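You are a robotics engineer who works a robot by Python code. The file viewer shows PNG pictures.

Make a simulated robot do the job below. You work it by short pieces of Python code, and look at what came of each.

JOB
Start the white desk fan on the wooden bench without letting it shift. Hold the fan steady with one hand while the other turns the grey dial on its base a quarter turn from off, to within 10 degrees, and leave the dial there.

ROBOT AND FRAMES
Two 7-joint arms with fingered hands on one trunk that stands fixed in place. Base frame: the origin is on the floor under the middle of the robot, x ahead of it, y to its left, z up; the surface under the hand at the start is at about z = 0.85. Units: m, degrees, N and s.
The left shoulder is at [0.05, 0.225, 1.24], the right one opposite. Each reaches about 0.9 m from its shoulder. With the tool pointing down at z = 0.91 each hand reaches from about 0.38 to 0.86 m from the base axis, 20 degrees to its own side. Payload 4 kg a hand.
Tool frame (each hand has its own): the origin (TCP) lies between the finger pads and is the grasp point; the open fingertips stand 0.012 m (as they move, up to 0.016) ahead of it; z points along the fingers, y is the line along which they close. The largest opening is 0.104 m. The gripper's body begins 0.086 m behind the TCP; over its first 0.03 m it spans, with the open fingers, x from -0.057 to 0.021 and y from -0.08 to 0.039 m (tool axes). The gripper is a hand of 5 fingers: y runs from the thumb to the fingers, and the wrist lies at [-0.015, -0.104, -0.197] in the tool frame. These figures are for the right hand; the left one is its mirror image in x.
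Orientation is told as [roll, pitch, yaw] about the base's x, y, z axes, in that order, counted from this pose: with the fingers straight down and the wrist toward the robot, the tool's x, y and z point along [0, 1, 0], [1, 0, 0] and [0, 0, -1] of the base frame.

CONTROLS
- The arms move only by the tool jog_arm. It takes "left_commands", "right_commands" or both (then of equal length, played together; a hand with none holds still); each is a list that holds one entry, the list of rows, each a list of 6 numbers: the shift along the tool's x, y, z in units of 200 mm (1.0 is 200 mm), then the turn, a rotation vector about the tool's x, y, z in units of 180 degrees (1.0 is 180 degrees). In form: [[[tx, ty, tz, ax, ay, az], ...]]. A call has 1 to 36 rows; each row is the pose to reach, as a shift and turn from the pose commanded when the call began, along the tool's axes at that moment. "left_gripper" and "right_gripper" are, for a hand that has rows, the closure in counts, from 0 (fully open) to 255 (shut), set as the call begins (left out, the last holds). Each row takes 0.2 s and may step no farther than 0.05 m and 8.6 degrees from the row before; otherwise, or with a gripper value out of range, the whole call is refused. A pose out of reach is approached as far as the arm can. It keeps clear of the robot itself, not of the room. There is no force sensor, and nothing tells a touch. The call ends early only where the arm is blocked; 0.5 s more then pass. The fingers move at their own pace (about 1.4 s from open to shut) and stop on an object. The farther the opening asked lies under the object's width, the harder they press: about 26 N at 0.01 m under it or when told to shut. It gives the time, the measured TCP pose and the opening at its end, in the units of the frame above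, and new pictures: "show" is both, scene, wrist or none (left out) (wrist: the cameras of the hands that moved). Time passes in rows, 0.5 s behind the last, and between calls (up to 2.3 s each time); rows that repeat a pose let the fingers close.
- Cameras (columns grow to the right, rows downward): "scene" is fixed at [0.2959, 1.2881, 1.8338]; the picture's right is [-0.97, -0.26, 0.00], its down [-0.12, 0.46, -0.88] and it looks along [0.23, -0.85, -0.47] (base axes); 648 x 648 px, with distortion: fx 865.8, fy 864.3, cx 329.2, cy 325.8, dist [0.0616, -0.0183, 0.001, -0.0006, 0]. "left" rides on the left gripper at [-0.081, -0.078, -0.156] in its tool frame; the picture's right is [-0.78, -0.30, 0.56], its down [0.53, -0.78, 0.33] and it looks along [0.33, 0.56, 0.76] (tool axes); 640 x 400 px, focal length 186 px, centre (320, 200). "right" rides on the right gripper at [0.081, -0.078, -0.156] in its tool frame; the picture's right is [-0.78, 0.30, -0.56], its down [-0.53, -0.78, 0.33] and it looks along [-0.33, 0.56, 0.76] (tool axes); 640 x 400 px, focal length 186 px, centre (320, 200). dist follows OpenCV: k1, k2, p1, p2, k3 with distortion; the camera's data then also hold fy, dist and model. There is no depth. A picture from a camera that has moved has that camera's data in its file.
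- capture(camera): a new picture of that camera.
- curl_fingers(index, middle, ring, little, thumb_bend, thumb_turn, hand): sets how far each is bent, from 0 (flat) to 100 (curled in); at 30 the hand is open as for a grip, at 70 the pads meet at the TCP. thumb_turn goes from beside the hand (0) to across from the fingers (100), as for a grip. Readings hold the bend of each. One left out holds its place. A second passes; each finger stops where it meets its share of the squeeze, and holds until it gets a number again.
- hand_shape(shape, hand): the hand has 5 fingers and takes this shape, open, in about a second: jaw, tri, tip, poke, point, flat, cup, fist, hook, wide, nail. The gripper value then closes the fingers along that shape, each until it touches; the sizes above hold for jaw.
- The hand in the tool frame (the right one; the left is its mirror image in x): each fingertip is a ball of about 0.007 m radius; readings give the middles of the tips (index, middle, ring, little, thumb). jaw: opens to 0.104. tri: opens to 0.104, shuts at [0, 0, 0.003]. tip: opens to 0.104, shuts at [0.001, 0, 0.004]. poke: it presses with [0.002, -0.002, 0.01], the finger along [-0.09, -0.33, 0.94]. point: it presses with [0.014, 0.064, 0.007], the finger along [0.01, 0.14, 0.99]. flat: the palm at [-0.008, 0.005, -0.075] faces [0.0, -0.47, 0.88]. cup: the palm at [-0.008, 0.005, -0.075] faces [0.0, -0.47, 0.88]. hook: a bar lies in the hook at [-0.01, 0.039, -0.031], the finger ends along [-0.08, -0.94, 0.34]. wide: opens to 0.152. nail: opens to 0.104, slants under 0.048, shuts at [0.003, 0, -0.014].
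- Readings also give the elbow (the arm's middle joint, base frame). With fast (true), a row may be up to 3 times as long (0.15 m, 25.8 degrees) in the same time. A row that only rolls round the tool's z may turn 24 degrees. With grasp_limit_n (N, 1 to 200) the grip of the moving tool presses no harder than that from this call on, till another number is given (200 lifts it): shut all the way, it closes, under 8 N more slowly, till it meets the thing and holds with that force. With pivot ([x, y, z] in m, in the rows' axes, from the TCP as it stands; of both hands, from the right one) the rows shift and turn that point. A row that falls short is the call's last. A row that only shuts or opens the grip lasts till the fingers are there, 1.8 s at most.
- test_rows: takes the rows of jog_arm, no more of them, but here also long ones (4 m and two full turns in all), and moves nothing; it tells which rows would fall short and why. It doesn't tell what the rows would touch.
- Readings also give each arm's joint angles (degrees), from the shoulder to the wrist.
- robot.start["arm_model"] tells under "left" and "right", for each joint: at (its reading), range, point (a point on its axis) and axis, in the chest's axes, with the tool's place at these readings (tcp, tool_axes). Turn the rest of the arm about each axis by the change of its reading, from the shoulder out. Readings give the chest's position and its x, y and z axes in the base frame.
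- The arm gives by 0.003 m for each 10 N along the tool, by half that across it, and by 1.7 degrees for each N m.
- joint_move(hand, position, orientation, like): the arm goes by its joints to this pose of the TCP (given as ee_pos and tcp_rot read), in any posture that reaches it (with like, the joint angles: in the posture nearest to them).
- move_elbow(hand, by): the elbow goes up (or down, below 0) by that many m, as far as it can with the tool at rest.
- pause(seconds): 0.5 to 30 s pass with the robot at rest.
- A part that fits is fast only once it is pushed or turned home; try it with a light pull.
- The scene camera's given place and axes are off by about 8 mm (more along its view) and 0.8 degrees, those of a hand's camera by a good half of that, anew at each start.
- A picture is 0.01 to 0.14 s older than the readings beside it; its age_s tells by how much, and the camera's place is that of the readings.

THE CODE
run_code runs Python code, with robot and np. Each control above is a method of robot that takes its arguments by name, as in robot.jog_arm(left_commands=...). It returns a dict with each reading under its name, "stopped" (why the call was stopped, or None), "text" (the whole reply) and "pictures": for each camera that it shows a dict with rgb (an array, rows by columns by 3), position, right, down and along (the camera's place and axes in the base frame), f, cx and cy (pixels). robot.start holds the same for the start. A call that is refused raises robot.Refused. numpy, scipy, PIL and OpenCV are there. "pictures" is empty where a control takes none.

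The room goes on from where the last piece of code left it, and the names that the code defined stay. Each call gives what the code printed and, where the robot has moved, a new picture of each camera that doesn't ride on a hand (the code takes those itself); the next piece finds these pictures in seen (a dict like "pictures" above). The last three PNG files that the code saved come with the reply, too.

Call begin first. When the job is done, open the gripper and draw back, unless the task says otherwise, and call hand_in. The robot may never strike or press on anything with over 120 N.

Request:
begin()

```text
The code runs in /workdir/runs/start0.
time_s: 0.0
left_ee_pos: [0.5998, 0.2213, 1.143]
left_tcp_rot: [0.0, 0.0, 0.1]
left_opening: 0.1037
left_shape: jaw
left_bend: [30.0, 30.0, 30.0, 30.0, 30.0, 97.0]
left_fingertips: [[-0.0062, 0.058, 0.0035], [0.0108, 0.0587, 0.004], [0.0277, 0.0606, 0.0002], [0.0432, 0.057, -0.0183], [0.0002, -0.0591, 0.002]]
left_joint angles: [67.7, 39.0, -41.0, 102.5, 49.0, -100.0, 40.2]
left_elbow: [0.315, 0.4371, 1.1455]
right_ee_pos: [0.6113, -0.1886, 1.1698]
right_tcp_rot: [-0.1, 0.0, 0.0]
right_opening: 0.1036
right_shape: jaw
right_bend: [30.0, 30.0, 30.0, 30.0, 30.0, 97.0]
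right_fingertips: [[0.0066, 0.0579, 0.0028], [-0.0107, 0.0591, 0.0034], [-0.0286, 0.059, 0.0003], [-0.0426, 0.0576, -0.0188], [0.0, -0.059, 0.0019]]
right_joint angles: [61.9, 17.3, -20.4, 98.6, 26.3, -115.2, 24.4]
right_elbow: [0.3589, -0.321, 1.1011]
chest position: [-0.0002, -0.0, 1.2394]
chest axes: [[1.0, 0.0, 0.0], [0.0, 1.0, 0.0], [0.0, 0.0, 1.0]]
at 0 s; pictures: scene
```

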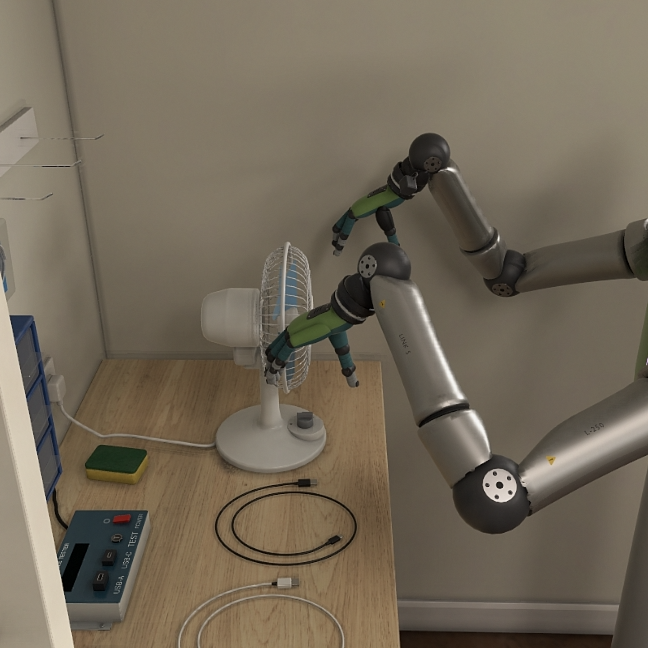

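```python
from PIL import Image
import pprint
print(robot.start.keys())
pprint.pprint(robot.start['arm_model'])
for c in ['scene','left','right']:
    r=robot.capture(camera=c)
    p=r['pictures'][c]
    print(c,{k:v for k,v in p.items() if k!='rgb'})
    im=Image.fromarray(p['rgb'])
    if c=='scene':
        im=im.crop((170,210,400,500)).resize((920,1160),Image.LANCZOS)
    else: im=im.resize((1280,800),Image.LANCZOS)
    im.save(f'{c}.png')
```

```text
dict_keys(['stopped', 'text', 'time_s', 'left_ee_pos', 'left_tcp_rot', 'left_opening', 'left_shape', 'left_bend', 'left_fingertips', 'left_joint angles', 'left_elbow', 'right_ee_pos', 'right_tcp_rot', 'right_opening', 'right_shape', 'right_bend', 'right_fingertips', 'right_joint angles', 'right_elbow', 'chest position', 'chest axes', 'pictures', 'arm_model'])
{'left': {'at': [67.71, 39.04, -41.04, 102.55, 49.01, -99.99, 40.16],
          'axis': [[0.0, -1.0, 0.0],
                   [0.3794, 0.0, 0.9252],
                   [-0.7187, -0.6298, 0.2947],
                   [0.1905, -0.5859, -0.7877],
                   [-0.4967, 0.6346, -0.5921],
                   [-0.5143, -0.7647, -0.3883],
                   [-0.6024, -0.0001, 0.7982]],
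          'point': [[0.05, 0.155, 0.0],
                    [0.05, 0.225, 0.0],
                    [0.1255, 0.2911, -0.0309],
                    [0.3149, 0.4352, -0.0923],
                    [0.3843, 0.3783, -0.0332],
                    [0.4958, 0.2359, 0.0997],
                    [0.5289, 0.2359, 0.0558]],
          'range': [[-66.0, 170.0],
                    [-23.0, 147.0],
                    [-147.0, 147.0],
                    [2.0, 144.0],
                    [-164.0, 164.0],
                    [-115.0, 115.0],
                    [-172.0, 172.0]],
          'slides': [False, False, False, False, False, False, False],
          'tcp': [0.6004, 0.2209, -0.0975],
          'tool_axes': [[-0.0006, 1.0, -0.0003],
                        [1.0, 0.0006, 0.0007],
                        [0.0007, -0.0003, -1.0]]},
 'right': {'at': [61.87, 17.35, -20.43, 98.56, 26.26, -115.17, 24.4],
           'axis': [[0.0, -1.0, 0.0],
                    [-0.4714, 0.0, -0.8819],
                    [0.8418, -0.2982, -0.45],
                    [-0.0818, -0.8944, 0.4396],
                    [0.4023, 0.3739, 0.8357],
                    [0.33, -0.9106, 0.2486],
                    [0.6018, 0.0001, -0.7986]],
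           'point': [[0.05, -0.155, 0.0],
                     [0.05, -0.225, 0.0],
                     [0.1384, -0.2563, -0.0473],
                     [0.3553, -0.3227, -0.142],
                     [0.416, -0.2881, -0.0603],
                     [0.5063, -0.2042, 0.1272],
                     [0.5394, -0.2042, 0.0833]],
           'range': [[-66.0, 170.0],
                     [-23.0, 147.0],
                     [-147.0, 147.0],
                     [2.0, 144.0],
                     [-164.0, 164.0],
                     [-115.0, 115.0],
                     [-172.0, 172.0]],
           'slides': [False, False, False, False, False, False, False],
           'tcp': [0.6107, -0.1892, -0.07],
           'tool_axes': [[-0.0001, 1.0, 0.0],
                         [1.0, 0.0001, 0.0],
                         [0.0, 0.0, -1.0]]}}
scene {'position': array([0.2959, 1.2881, 1.8338]), 'right': array([-0.9661, -0.2581,  0.    ]), 'down': array([-0.1216,  0.4553, -0.882 ]), 'along': array([ 0.2276, -0.8521, -0.4712]), 'f': 865.8, 'cx': 329.2, 'cy': 325.8, 'fy': 864.3, 'dist': array([ 0.0616, -0.0183,  0.001 , -0.0006,  0.    ]), 'model': 'radial', 'age_s': 0.086}
left {'position': array([0.5228, 0.1394, 1.2977]), 'right': array([-0.2958, -0.7759, -0.5573]), 'down': array([-0.777 ,  0.5348, -0.3321]), 'along': array([ 0.5557,  0.3348, -0.761 ]), 'f': 185.6, 'cx': 320.0, 'cy': 200.0, 'age_s': 0.026}
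right {'position': array([ 0.5325, -0.1066,  1.3259]), 'right': array([ 0.2952, -0.7767,  0.5564]), 'down': array([-0.7774, -0.5338, -0.3327]), 'along': array([ 0.5554, -0.3343, -0.7614]), 'f': 185.6, 'cx': 320.0, 'cy': 200.0, 'age_s': 0.047}
at 0 s; pictures: scene.png, left.png, right.png
```

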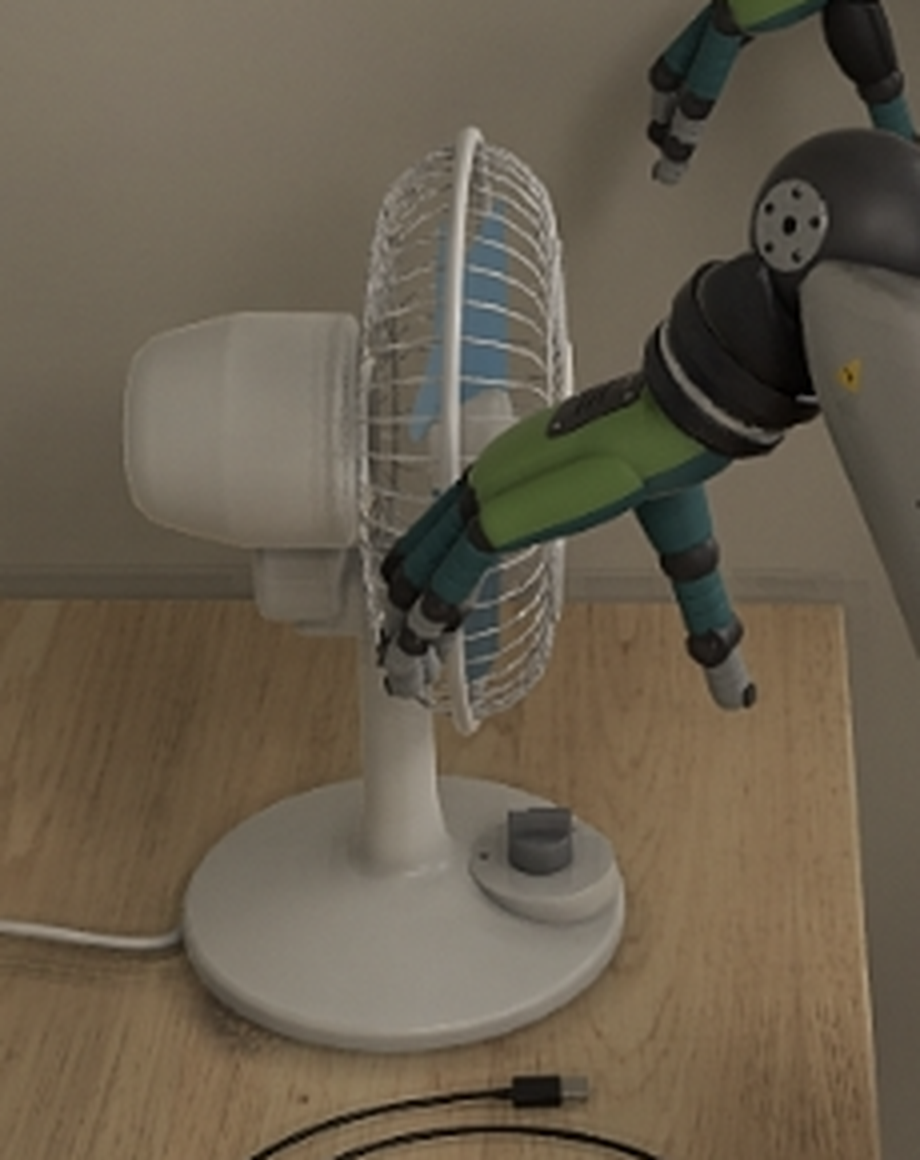

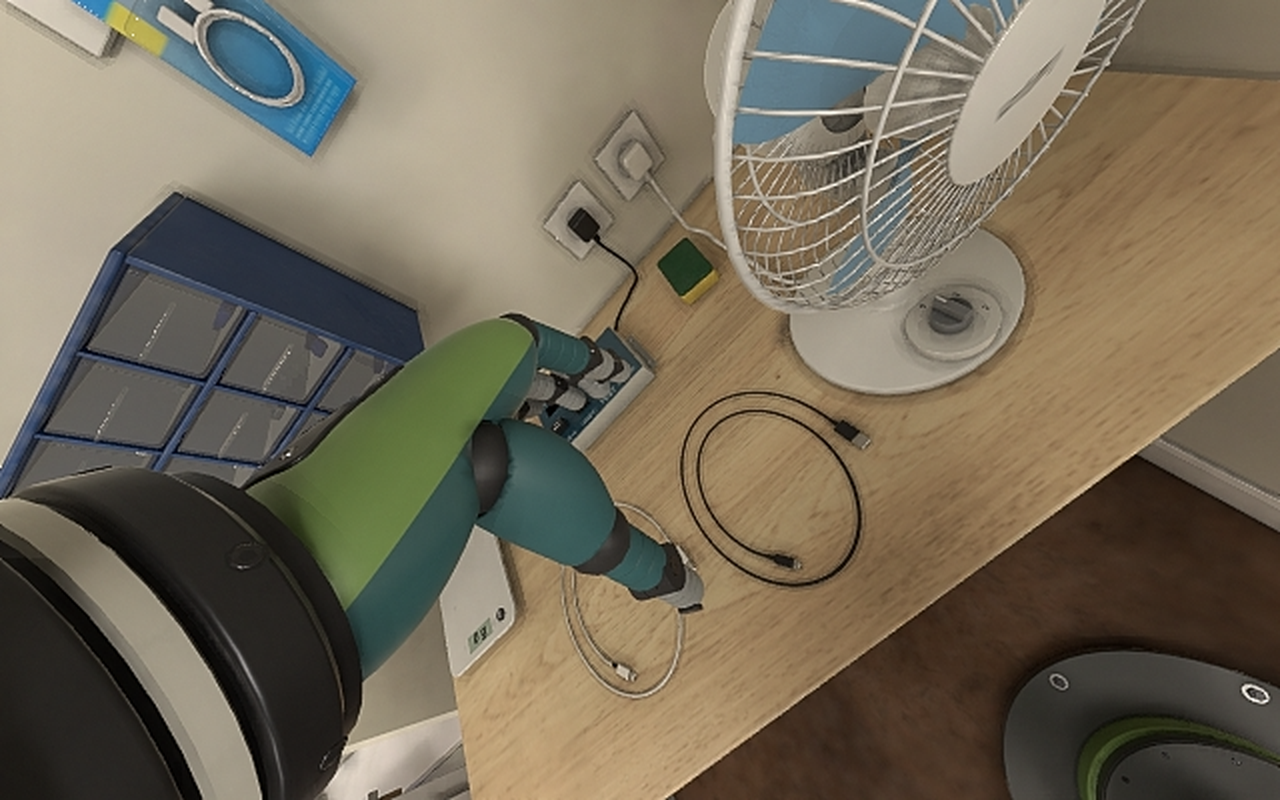

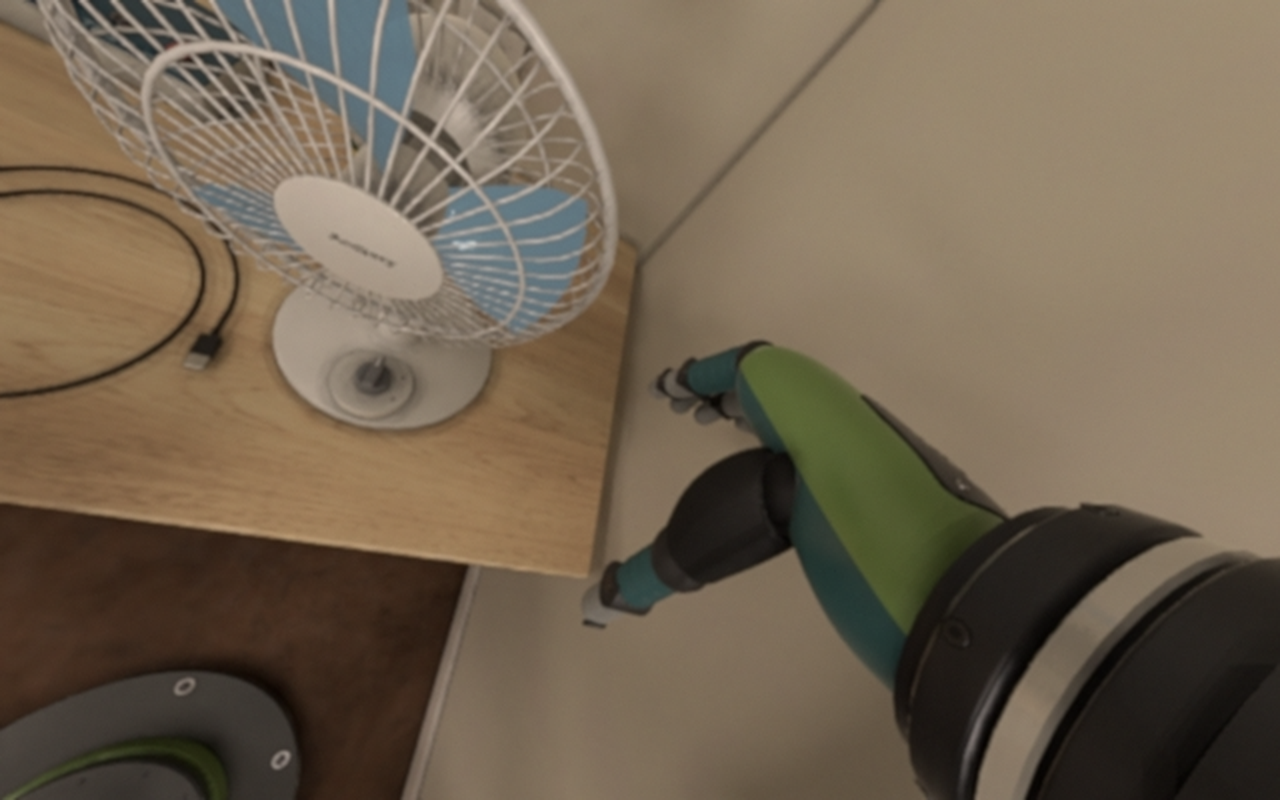

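```python
import cv2
from scipy.spatial.transform import Rotation as Rot
from PIL import ImageDraw
def cap(c):
    return robot.capture(camera=c)['pictures'][c]
def ray(p,u,v):
    f=p['f'];fy=p.get('fy',f)
    if 'dist' in p:
        K=np.array([[f,0,p['cx']],[0,fy,p['cy']],[0,0,1]])
        x,y=cv2.undistortPoints(np.array([[[u,v]]],float),K,np.array(p['dist']))[0,0]
    else:
        x=(u-p['cx'])/f;y=(v-p['cy'])/fy
    d=x*p['right']+y*p['down']+p['along']
    return np.array(p['position']),d/np.linalg.norm(d)
def proj(p,X):
    X=np.atleast_2d(X)-p['position']
    c=np.stack([X@p['right'],X@p['down'],X@p['along']],1)
    f=p['f'];fy=p.get('fy',f)
    K=np.array([[f,0,p['cx']],[0,fy,p['cy']],[0,0,1]])
    uv,_=cv2.projectPoints(c,np.zeros(3),np.zeros(3),K,np.array(p.get('dist',np.zeros(5))))
    return uv[:,0]
def onz(p,u,v,z):
    o,d=ray(p,u,v);return o+d*(z-o[2])/d[2]
def tri(obs):
    A=np.zeros((3,3));b=np.zeros(3);rs=[]
    for p,u,v in obs:
        o,d=ray(p,u,v);M=np.eye(3)-np.outer(d,d);A+=M;b+=M@o;rs.append((o,M))
    X=np.linalg.solve(A,b)
    return X,[float(np.linalg.norm(M@(X-o))) for o,M in rs]
def zoom(p,box,s,name,pts=None,grid=10):
    im=Image.fromarray(p['rgb']).crop(box).resize(((box[2]-box[0])*s,(box[3]-box[1])*s),Image.BICUBIC)
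    d=ImageDraw.Draw(im)
    if grid:
        for u in range((box[0]//grid+1)*grid,box[2],grid):
            x=(u-box[0]+.5)*s; d.line([x,0,x,8],fill='red'); d.text((x-8,10),str(u),fill='red')
        for v in range((box[1]//grid+1)*grid,box[3],grid):
            y=(v-box[1]+.5)*s; d.line([0,y,8,y],fill='red'); d.text((10,y-5),str(v),fill='red')
    if pts is not None:
        for u,v in proj(p,pts):
            x=(u-box[0]+.5)*s;y=(v-box[1]+.5)*s
            d.ellipse([x-1.5,y-1.5,x+1.5,y+1.5],fill='red')
    im.save(name)
S0=cap('scene');L0=cap('left');R0=cap('right')
zoom(S0,(270,395,340,455),14,'a.png')
zoom(L0,(440,125,520,195),12,'b.png')
zoom(R0,(150,155,230,225),12,'c.png')
```

```text
at 0 s; pictures: a.png, b.png, c.png
```

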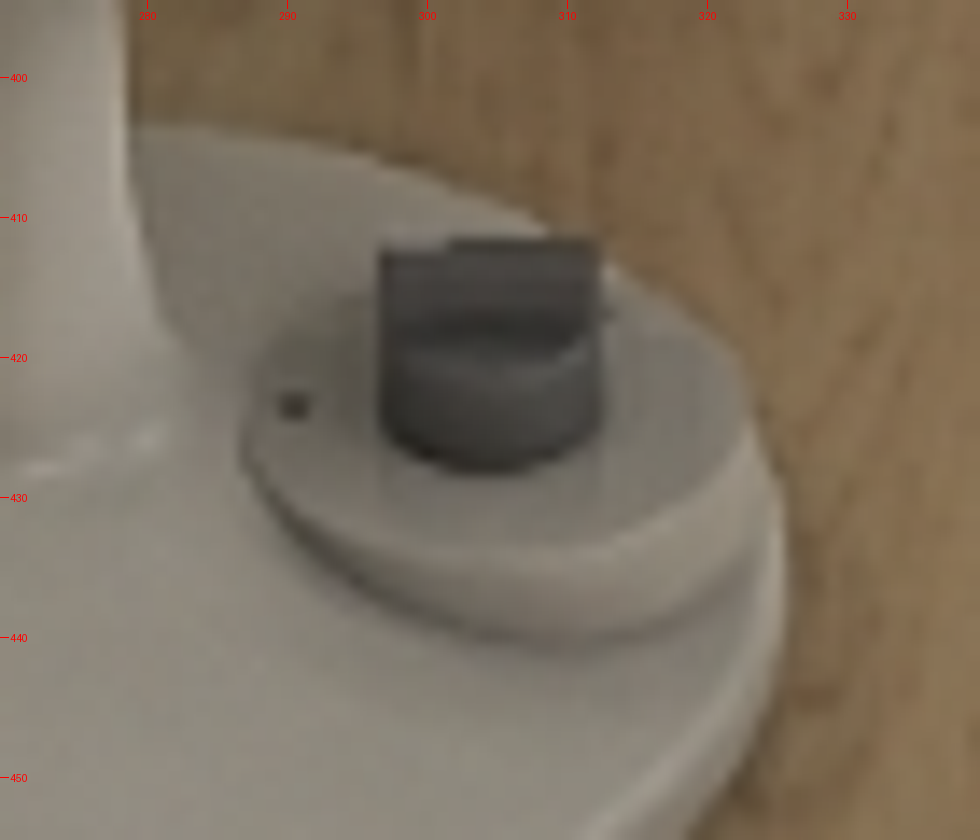

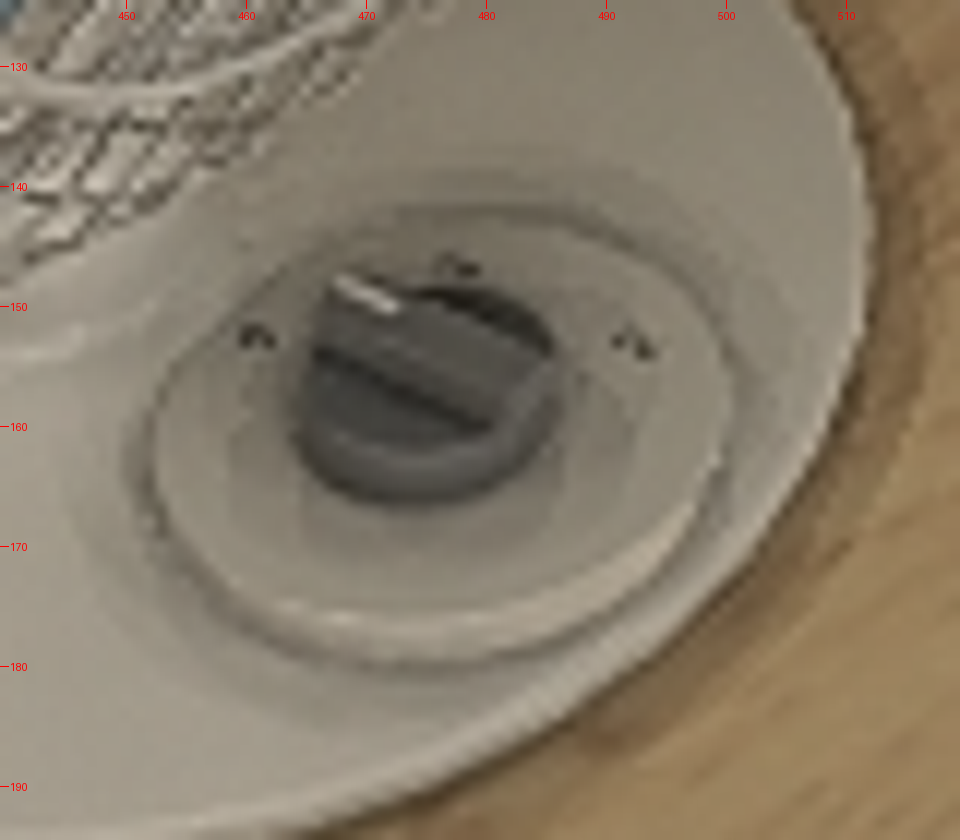

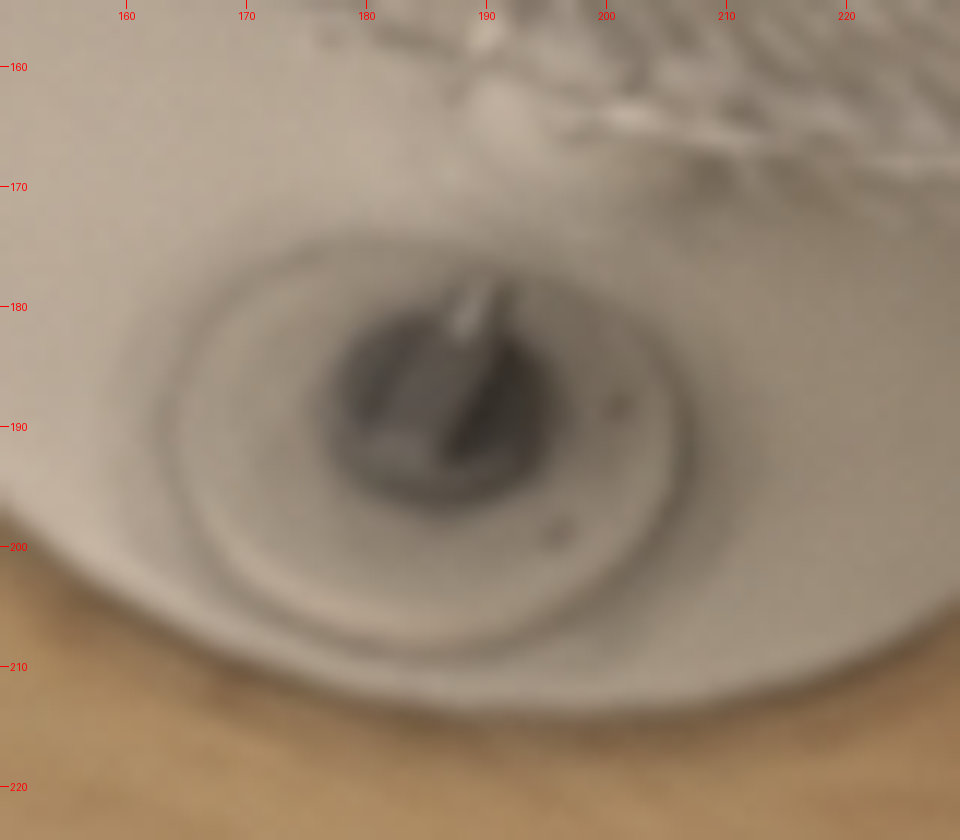

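```python
np.set_printoptions(precision=4,suppress=True)
print('pointer tip',tri([(S0,297,412),(L0,467.5,147.6),(R0,190,178.3)]), tri([(L0,467.5,147.6),(R0,190,178.3)]))
print('tail',tri([(S0,312,411.8),(L0,484,155.5),(R0,183.5,190.5)]),tri([(L0,484,155.5),(R0,183.5,190.5)]))
print('0',tri([(S0,290.5,423.5),(L0,460.7,152.5)]))
print('1',tri([(L0,478,146.7),(R0,201,188.3)]))
print('2',tri([(L0,492.2,153.2),(R0,196,199),(S0,313,417)]),tri([(L0,492.2,153.2),(R0,196,199)]))
print('hub',tri([(L0,515,43),(R0,180,120)]))
print('usb',tri([(L0,435,221),(R0,98,183),(S0,316,482.5)]),tri([(L0,435,221),(R0,98,183)]))
def ortho(p,c,half,z,name=None,n=900):
    # top view: up = +x, left = +y
    g=np.linspace(half,-half,n)
    X,Y=np.meshgrid(g+c[0],g+c[1],indexing='ij')
    P=np.stack([X.ravel(),Y.ravel(),np.full(n*n,z)],1)
    uv=proj(p,P).reshape(n,n,2).astype(np.float32)
    im=cv2.remap(p['rgb'],uv[...,0],uv[...,1],cv2.INTER_CUBIC)
    im=Image.fromarray(im);d=ImageDraw.Draw(im)
    st=0.01 if half<0.07 else 0.05
    for x in np.arange(np.ceil((c[0]-half)/st)*st,c[0]+half,st):
        r=(c[0]+half-x)/(2*half)*(n-1);d.line([0,r,8,r],fill='red');d.text((10,r-5),f'{x:.2f}',fill='red')
    for y in np.arange(np.ceil((c[1]-half)/st)*st,c[1]+half,st):
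        r=(c[1]+half-y)/(2*half)*(n-1);d.line([r,0,r,8],fill='red');d.text((r-10,10),f'{y:.2f}',fill='red')
    if name: im.save(name)
    return im
ortho(S0,(0.65,0.1),0.35,0.85,'a.png');ortho(L0,(0.65,0.1),0.35,0.85,'b.png');ortho(R0,(0.65,0.1),0.35,0.85,'c.png')
```

```text
pointer tip (array([ 0.7002, -0.0066,  0.924 ]), [0.004340287971902932, 0.004028722588875593, 0.00831729862749078]) (array([ 0.6983, -0.0066,  0.9229]), [0.006163047818524844, 0.0061630478185247875])
tail (array([ 0.6722, -0.0132,  0.9249]), [0.004916102952617408, 0.0031004072272506978, 0.007946771433065025]) (array([ 0.6702, -0.0133,  0.9233]), [0.005503402975887819, 0.005503402975887878])
0 (array([ 0.7153, -0.0018,  0.9005]), [0.0007140941417898014, 0.0007140941417899297])
1 (array([ 0.7009, -0.0285,  0.8981]), [0.006119510859523458, 0.0061195108595233794])
2 (array([ 0.6776, -0.0345,  0.899 ]), [0.0042732814929113475, 0.008025489801971576, 0.003787552450978189]) (array([ 0.676 , -0.0346,  0.8978]), [0.006142180936397779, 0.006142180936397832])
hub (array([ 0.6661, -0.0116,  1.1238]), [0.0030145768256063404, 0.003014576825606195])
usb (array([0.63  , 0.1078, 0.8616]), [0.001544400465127684, 0.006445633267290332, 0.0052932933380313]) (array([0.6267, 0.1068, 0.8646]), [0.003759536005564251, 0.003759536005564363])
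at 0 s; pictures: a.png, b.png, c.png
```

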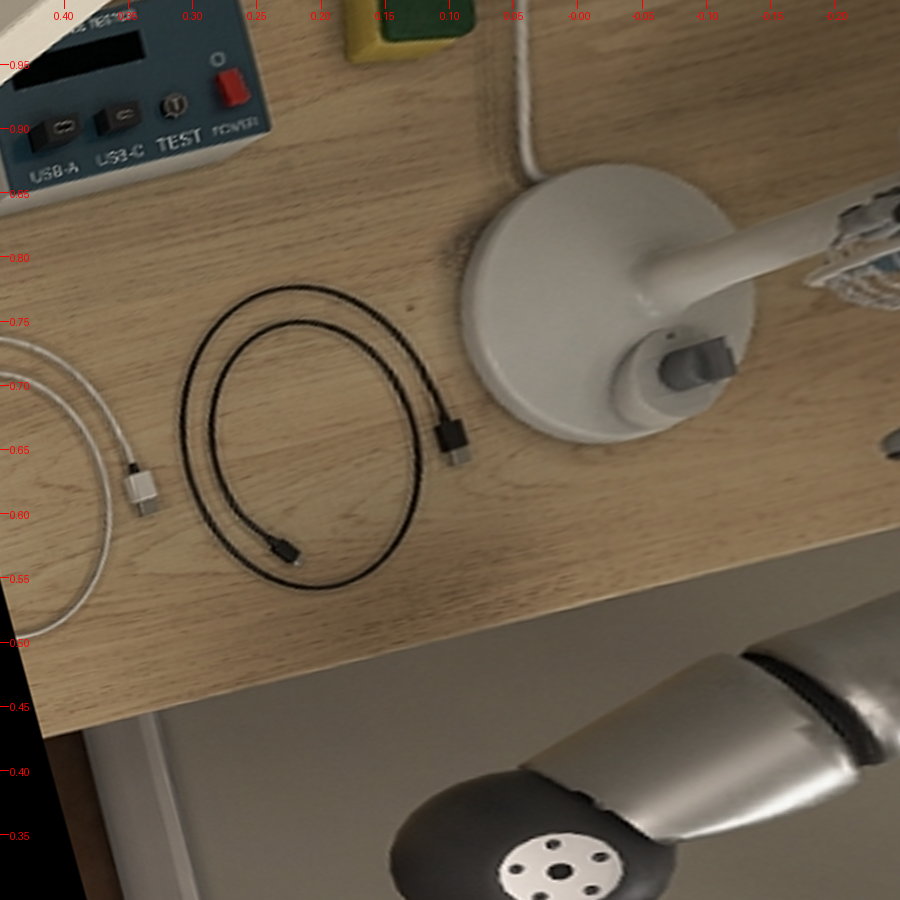

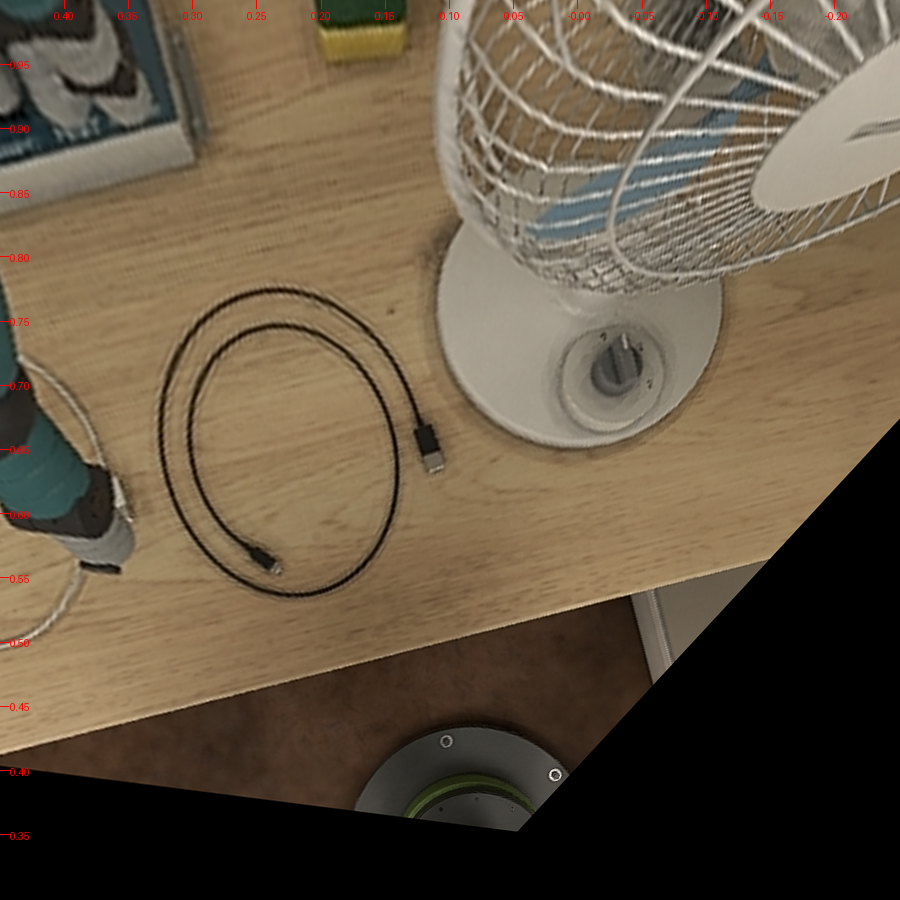

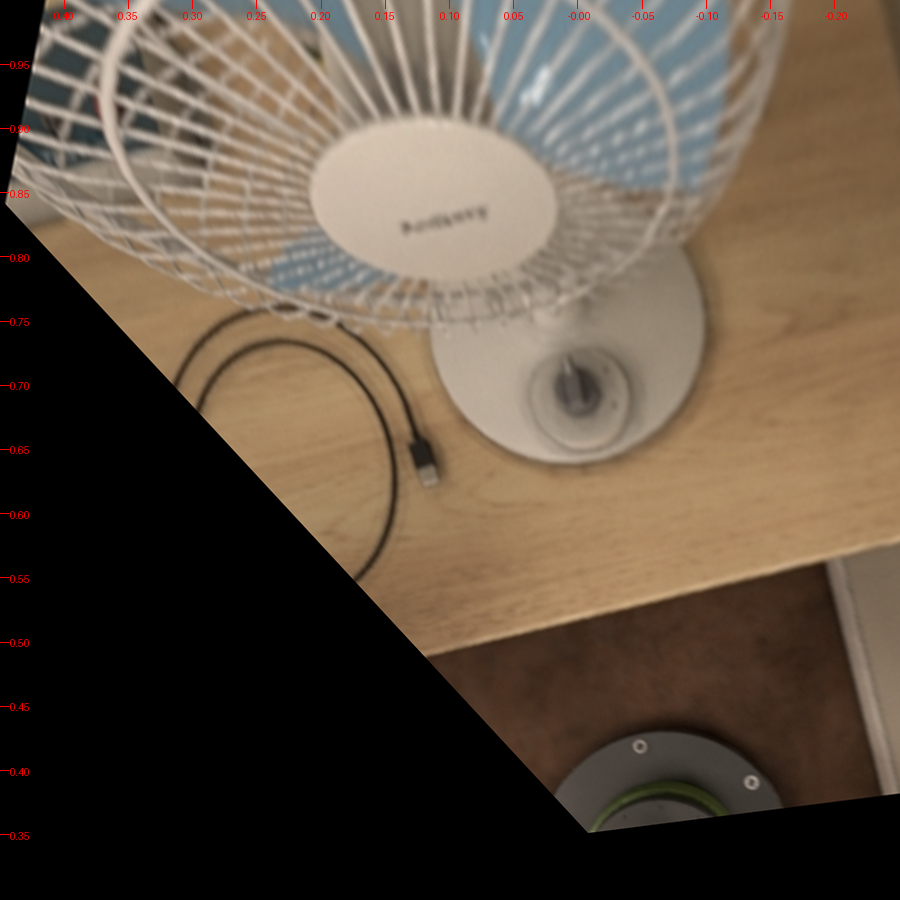

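```python
print('bench corners',onz(R0,294,288,.85),onz(R0,319,132,.85),onz(S0,381,361,.85),onz(S0,106,359,.85))
yaw=np.radians(13.5)
A=np.array([np.cos(yaw),np.sin(yaw),0]);B=np.array([-np.sin(yaw),np.cos(yaw),0]);Z=np.array([0,0,1.])
D=np.array([0.686,-0.010,0])
def fanc(X): X=np.asarray(X)-D; return np.stack([X@A,X@B,X@Z],-1)
def W(a,b,z): return D+a*A+b*B+z*Z
def onb(p,u,v,b=0):
    o,d=ray(p,u,v);t=(b-(o-D)@B)/(d@B);return fanc(o+t*d)
for n,uv in dict(ringtop=(288,242),ringbot=(287,393),hubfront=(313,308),neckL=(261,405),neckR=(279,405),neckfootR=(282,424),neckfootL=(260,424),baseL=(216,440),baseR=(326,434),motorback=(201,315),cagerear=(260,320),kt=(304.5,411.7),kl=(296.7,423),kr=(312.4,423),pl=(287,425),pr=(322.5,424)).items():
    print(n,onb(S0,*uv))
zoom(S0,(190,230,340,480),5,'a.png')
zoom(S0,(320,120,520,300),5,'b.png')
zoom(S0,(250,230,430,410),5,'c.png')
```

```text
bench corners [ 0.6019 -0.335   0.85  ] [ 1.1537 -0.2063  0.85  ] [ 0.6157 -0.359   0.85  ] [ 1.2135 -0.2094  0.85  ]
ringtop [0.0276 0.     1.2702]
ringbot [0.0362 0.     0.9682]
hubfront [-0.0135  0.      1.1456]
neckL [0.0854 0.     0.941 ]
neckR [0.0517 0.     0.9415]
neckfootR [ 0.0472 -0.      0.8988]
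neckfootL [0.0888 0.     0.8981]
baseL [ 0.1743 -0.      0.8599]
baseR [-0.0359  0.      0.8773]
motorback [ 0.1845 -0.      1.1292]
cagerear [0.0806 0.     1.1206]
kt [0.0043 0.     0.9273]
kl [ 0.0194 -0.      0.9015]
kr [-0.0102 -0.      0.902 ]
pl [0.0378 0.     0.8967]
pr [-0.0293  0.      0.9001]
at 0 s; pictures: a.png, b.png, c.png
```

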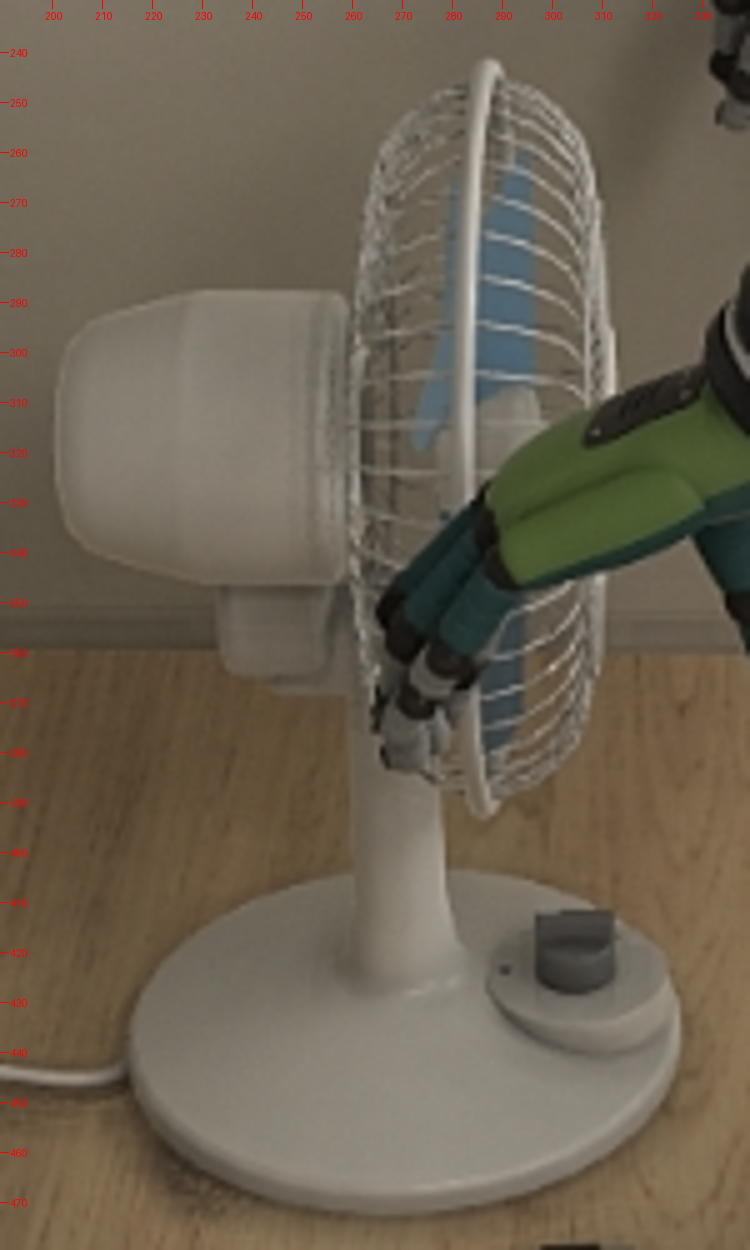

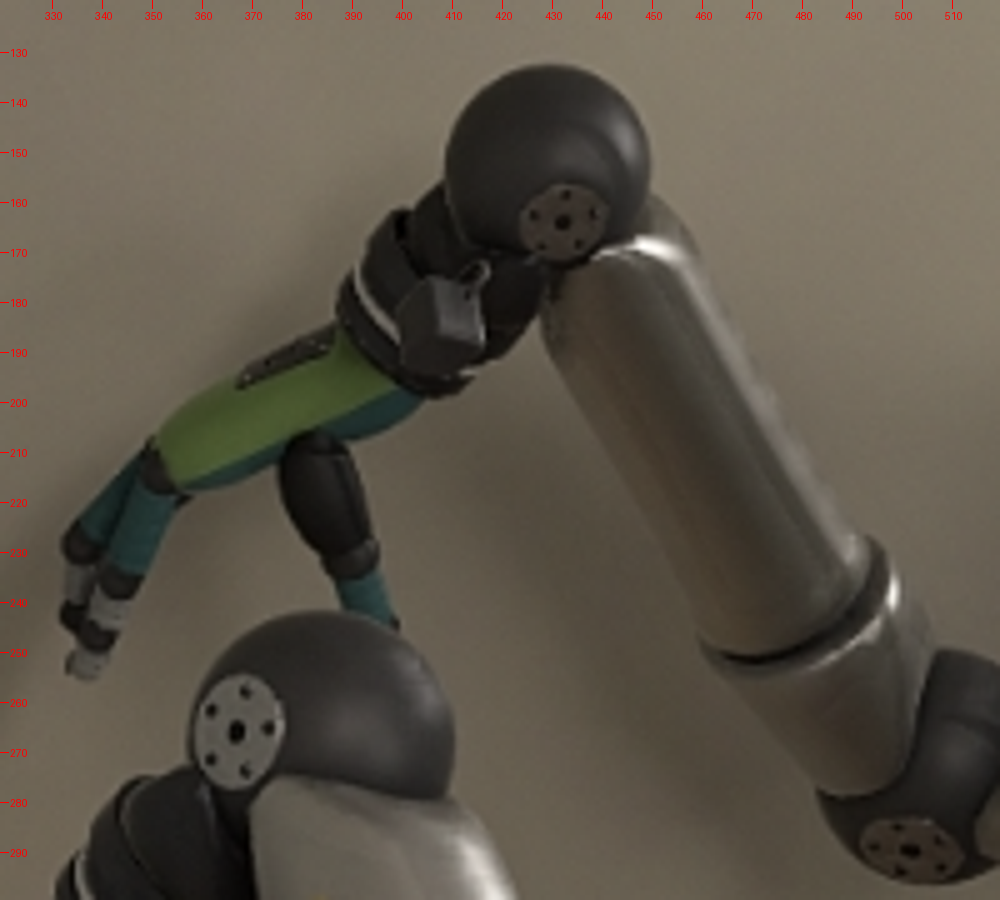

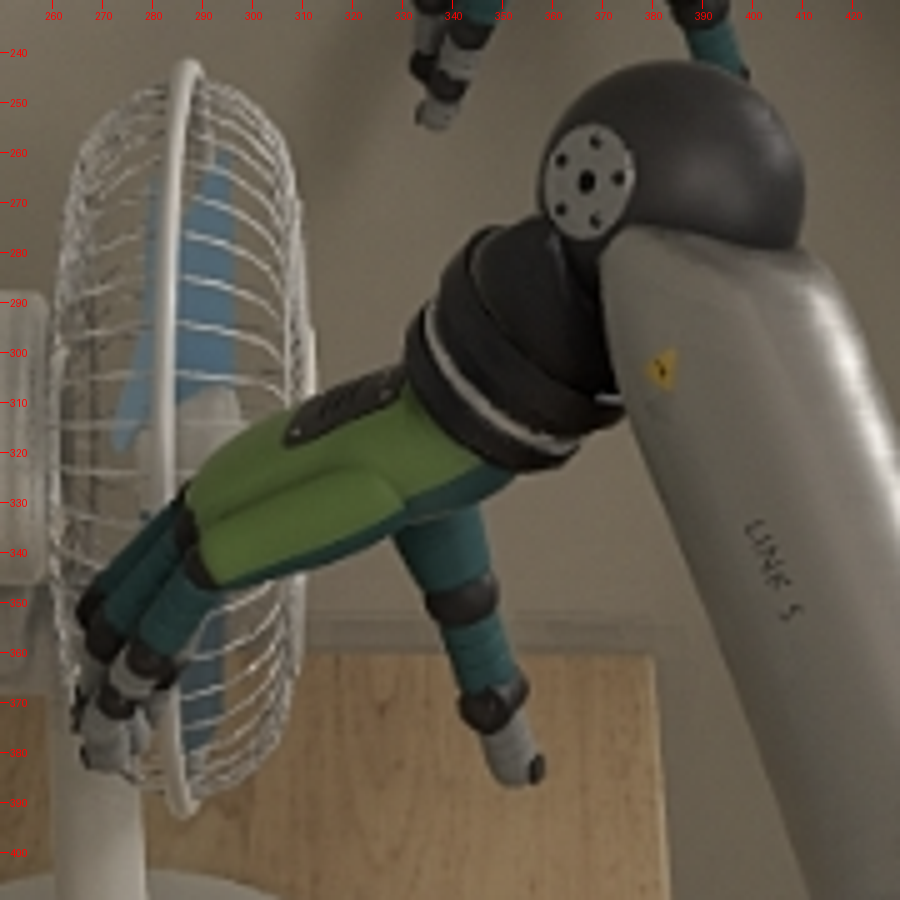

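```python
from scipy.spatial.transform import Slerp
print('wall foot',fanc(onz(R0,232,284,0)),fanc(onz(R0,202,398,0)), fanc(onz(L0,572,226,0)), fanc(onz(L0,638,266,0)))
print('right elbow',fanc(robot.start['right_elbow']))
RREF=np.array([[0,1,0],[1,0,0],[0,0,-1.]])
def rpy2R(r): return Rot.from_euler('xyz',r,degrees=True).as_matrix()@RREF
def R2rpy(R): return Rot.from_matrix(R@RREF.T).as_euler('xyz',degrees=True)
last=robot.start
def meas(h,r=None):
    r=r or last
    return np.array(r[h+'_ee_pos']),rpy2R(r[h+'_tcp_rot'])
cmd={h:meas(h) for h in('left','right')}
def interp(p0,Ra,p1,Rb,ds=0.03,da=6):
    ang=np.degrees(Rot.from_matrix(Ra.T@Rb).magnitude())
    n=max(1,int(np.ceil(max(np.linalg.norm(p1-p0)/ds,ang/da))))
    rv=Rot.from_matrix(Ra.T@Rb).as_rotvec()
    return [(p0+(p1-p0)*i/n,Ra@Rot.from_rotvec(rv*i/n).as_matrix()) for i in range(1,n+1)]
def rows(h,poses):
    p0,Ra=cmd[h]
    return [[list(map(float,np.r_[Ra.T@(p-p0)/0.2,Rot.from_matrix(Ra.T@R).as_rotvec()/np.pi])) for p,R in poses]]
def path(h,wps,ds=0.03,da=6):
    out=[];p0,Ra=cmd[h]
    for p,R in wps:
        out+=interp(p0,Ra,np.array(p),R,ds,da);p0,Ra=np.array(p),R
    return out
def report(h):
    p,R=meas(h)
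    print(h,'stopped',last['stopped'],'fan',fanc(p),'err',(p-cmd[h][0]),'ang %.2f'%np.degrees(Rot.from_matrix(R.T@cmd[h][1]).magnitude()),'open',last[h+'_opening'],'elbow(fan)',fanc(last[h+'_elbow']),'q',last[h+'_joint angles'])
def play(h,poses,grip=None,**kw):
    global last
    for i in range(0,len(poses),36):
        ch=poses[i:i+36]
        k={h+'_commands':rows(h,ch)}
        if grip is not None:k[h+'_gripper']=grip
        last=robot.jog_arm(**k,**kw)
        cmd[h]=ch[-1]
        report(h)
        if last['stopped']:
            print(last['text']);cmd[h]=meas(h);return False
    return True
def go(h,wps,ds=0.03,da=6,grip=None,**kw): return play(h,path(h,wps,ds,da),grip,**kw)
def test(h,wps):
    r=robot.test_rows(**{h+'_commands':rows(h,wps)});print(r['text'])
def RL(phi,tilt):
    # left hand at the neck, from the left; phi toward the rear; tilt downward
    f=np.radians(phi);t=np.radians(tilt)
    zh=-B*np.cos(f)-A*np.sin(f);y=A*np.cos(f)-B*np.sin(f)
    z=zh*np.cos(t)-Z*np.sin(t)
    return np.stack([np.cross(y,z),y,z],1)
def RR(psi,lean):
    # right hand at the dial; psi = approach from front(0) .. right(90); lean from vertical
    s=np.radians(psi);t=np.radians(lean)
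    zh=A*np.cos(s)+B*np.sin(s);y=np.cross(zh,Z)
    z=zh*np.sin(t)-Z*np.cos(t)
    return np.stack([np.cross(y,z),y,z],1)
print(fanc(cmd['left'][0]),fanc(cmd['right'][0]))
test('left',[(W(-0.02,0.24,1.05),RL(0,45)),(W(0.03,0.19,0.98),RL(0,12)),(W(0.064,0.1,0.97),RL(5,12)),(W(0.064,0,0.955),RL(12,12))])
test('right',[(W(-0.12,-0.08,1.1),RR(80,20)),(W(-0.10,-0.05,1.0),RR(60,55)),(W(0,-0.05,0.94),RR(90,55)),(W(0,0,0.911),RR(90,55)),(W(0,0,0.911),RR(45,55)),(W(0,0,0.911),RR(0,55))])
```

```text
wall foot [-0.1567 -0.3025  0.    ] [-0.663  -0.3204  0.    ] [-0.212  -0.3447  0.    ] [-0.4132 -0.3325  0.    ]
right elbow [-0.3907 -0.226   1.1011]
[-0.0298  0.245   1.143 ] [-0.1143 -0.1562  1.1698]
every row is in reach
left fingertips at the last pose, as now bent (base frame): [[0.807, 0.002, 0.96], [0.808, 0.004, 0.943], [0.809, 0.012, 0.927], [0.805, 0.033, 0.917], [0.69, 0.001, 0.954]]
every row is in reach
right fingertips at the last pose, as now bent (base frame): [[0.705, -0.065, 0.915], [0.696, -0.068, 0.9], [0.684, -0.071, 0.888], [0.66, -0.075, 0.887], [0.673, 0.048, 0.91]]
at 0 s; pictures: scene
```

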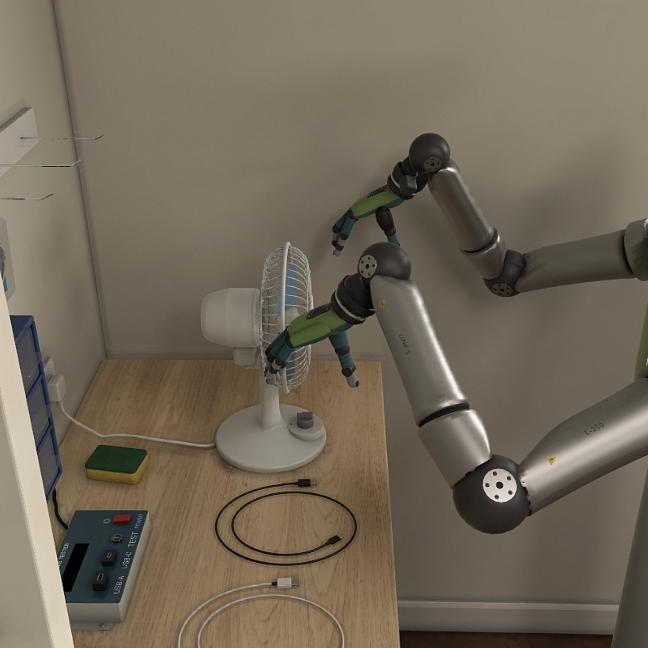

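```python
views=[]
def snap(h):
    global last
    r=robot.capture(camera=h);p=r['pictures'][h];p['hand']=h
    if h+'_ee_pos' in r:
        p['tcp'],p['R']=meas(h,r);p['tips']=np.array(r[h+'_fingertips'])
    views.append(p);return p
L0=snap('left');R0=snap('right')
print(L0.keys())
go('left',[(W(-0.03,0.24,1.07),RL(0,50))])
L1=snap('left')
go('left',[(W(0.0,0.19,0.99),RL(0,20))])
L2=snap('left')
Image.fromarray(L1['rgb']).resize((1280,800),Image.BICUBIC).save('a.png')
Image.fromarray(L2['rgb']).resize((1280,800),Image.BICUBIC).save('b.png')
```

```text
dict_keys(['position', 'right', 'down', 'along', 'f', 'cx', 'cy', 'age_s', 'rgb', 'hand'])
left stopped None fan [-0.0292  0.2382  1.0694] err [ 0.0012 -0.0016 -0.0006] ang 0.30 open 0.1037 elbow(fan) [-0.3474  0.5739  1.046 ] q [36.3, 44.6, -20.2, 108.4, 55.1, -69.3, 59.2]
left stopped None fan [-0.0014  0.1918  0.9897] err [-0.0017  0.0014 -0.0003] ang 0.24 open 0.1034 elbow(fan) [-0.3964  0.5206  0.9696] q [21.9, 31.7, -14.6, 92.6, 73.1, -39.2, 40.7]
at 4 s; pictures: scene, a.png, b.png
```

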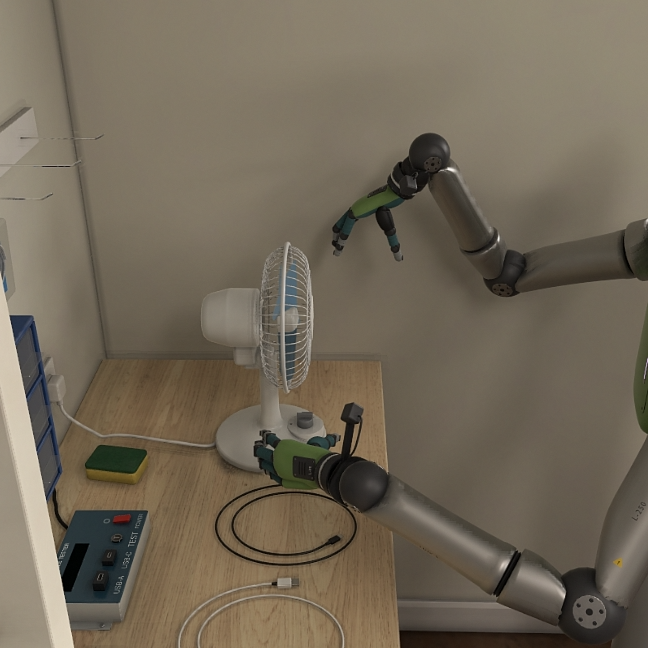

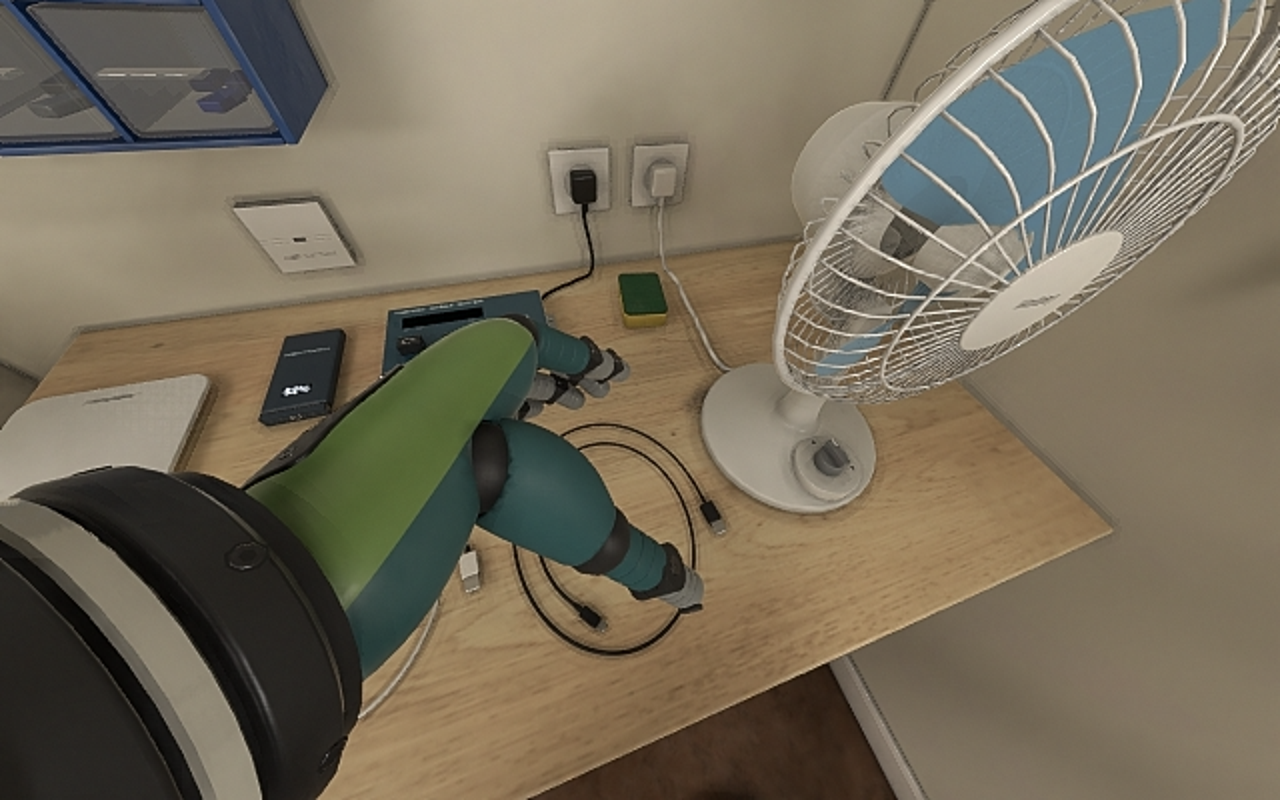

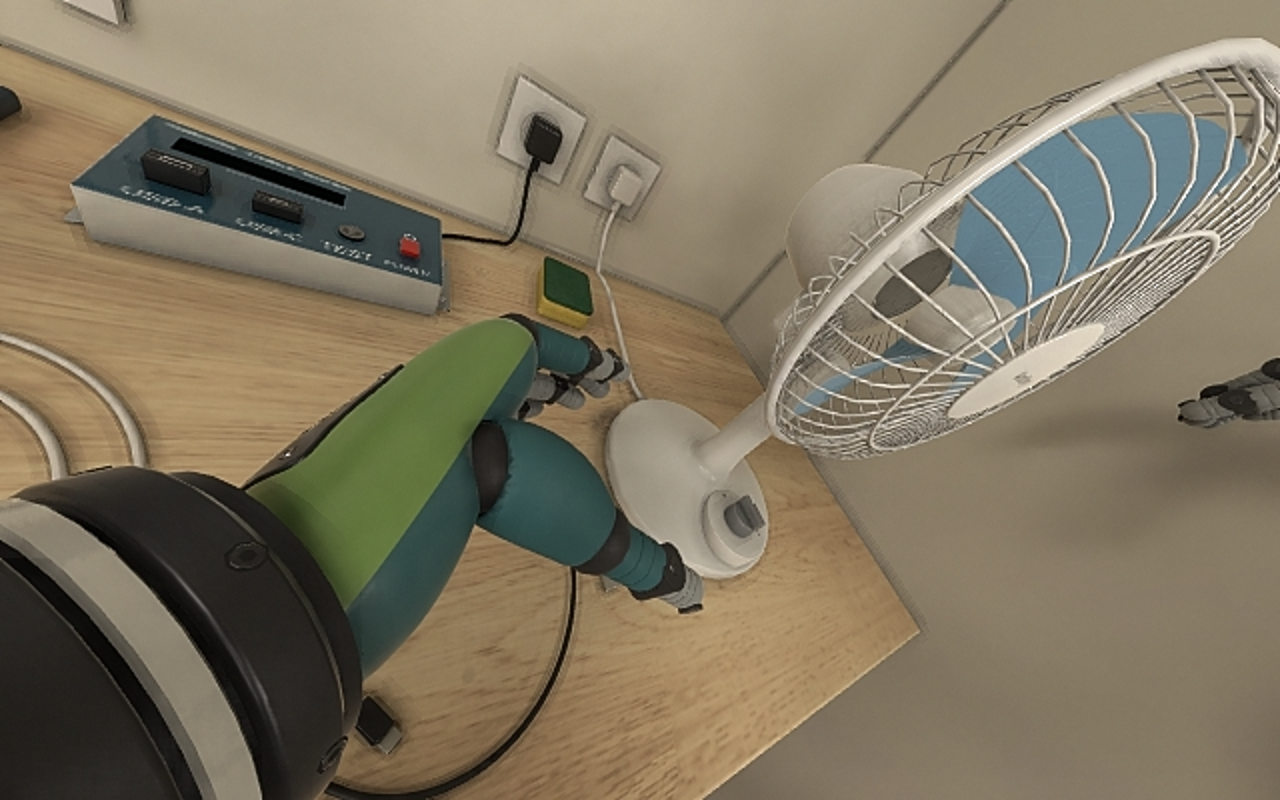

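```python
def snap(h):
    p=robot.capture(camera=h)['pictures'][h];p['hand']=h
    if h!='scene':
        p['tcp'],p['R']=meas(h);p['tips']=np.array(last[h+'_fingertips'])
    views.append(p);return p
L2['tcp'],L2['R']=meas('left')
last=robot.move_elbow(hand='right',by=-0.03);report('right')
last=robot.hand_shape(shape='tip',hand='right');print(last['right_fingertips'],last['right_bend'])
s=snap('scene');zoom(s,(320,120,470,290),6,'a.png')
play('right',[cmd['right']]*2,grip=150);print(last['right_fingertips'],last['right_bend'])
s=snap('scene');zoom(s,(320,120,470,290),6,'b.png')
R1=snap('right');zoom(R1,(200,100,500,400),3,'c.png',pts=R1['tcp']+R1['tips']@R1['R'].T,grid=20)
```

```text
right stopped None fan [-0.1143 -0.1562  1.1698] err [0. 0. 0.] ang 0.00 open 0.1036 elbow(fan) [-0.3907 -0.226   1.1011] q [61.9, 17.3, -20.4, 98.6, 26.3, -115.2, 24.4]
[[0.0018, 0.0588, 0.0031], [-0.0088, -0.0025, -0.0447], [-0.025, -0.0067, -0.0527], [-0.0371, -0.0081, -0.0575], [0.0, -0.059, 0.0019]] [31.0, 92.0, 93.0, 93.0, 30.0, 97.0]
right stopped None fan [-0.1143 -0.1562  1.1698] err [0. 0. 0.] ang 0.00 open 0.0423 elbow(fan) [-0.3907 -0.226   1.1011] q [61.9, 17.3, -20.4, 98.6, 26.3, -115.2, 24.4]
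[[-0.0002, 0.0278, 0.0044], [-0.0086, -0.004, -0.0472], [-0.0253, -0.007, -0.0549], [-0.0369, -0.0078, -0.0607], [0.0002, -0.0298, 0.0029]] [53.0, 93.0, 95.0, 96.0, 55.0, 100.0]
at 7 s; pictures: scene, a.png, b.png, c.png
```

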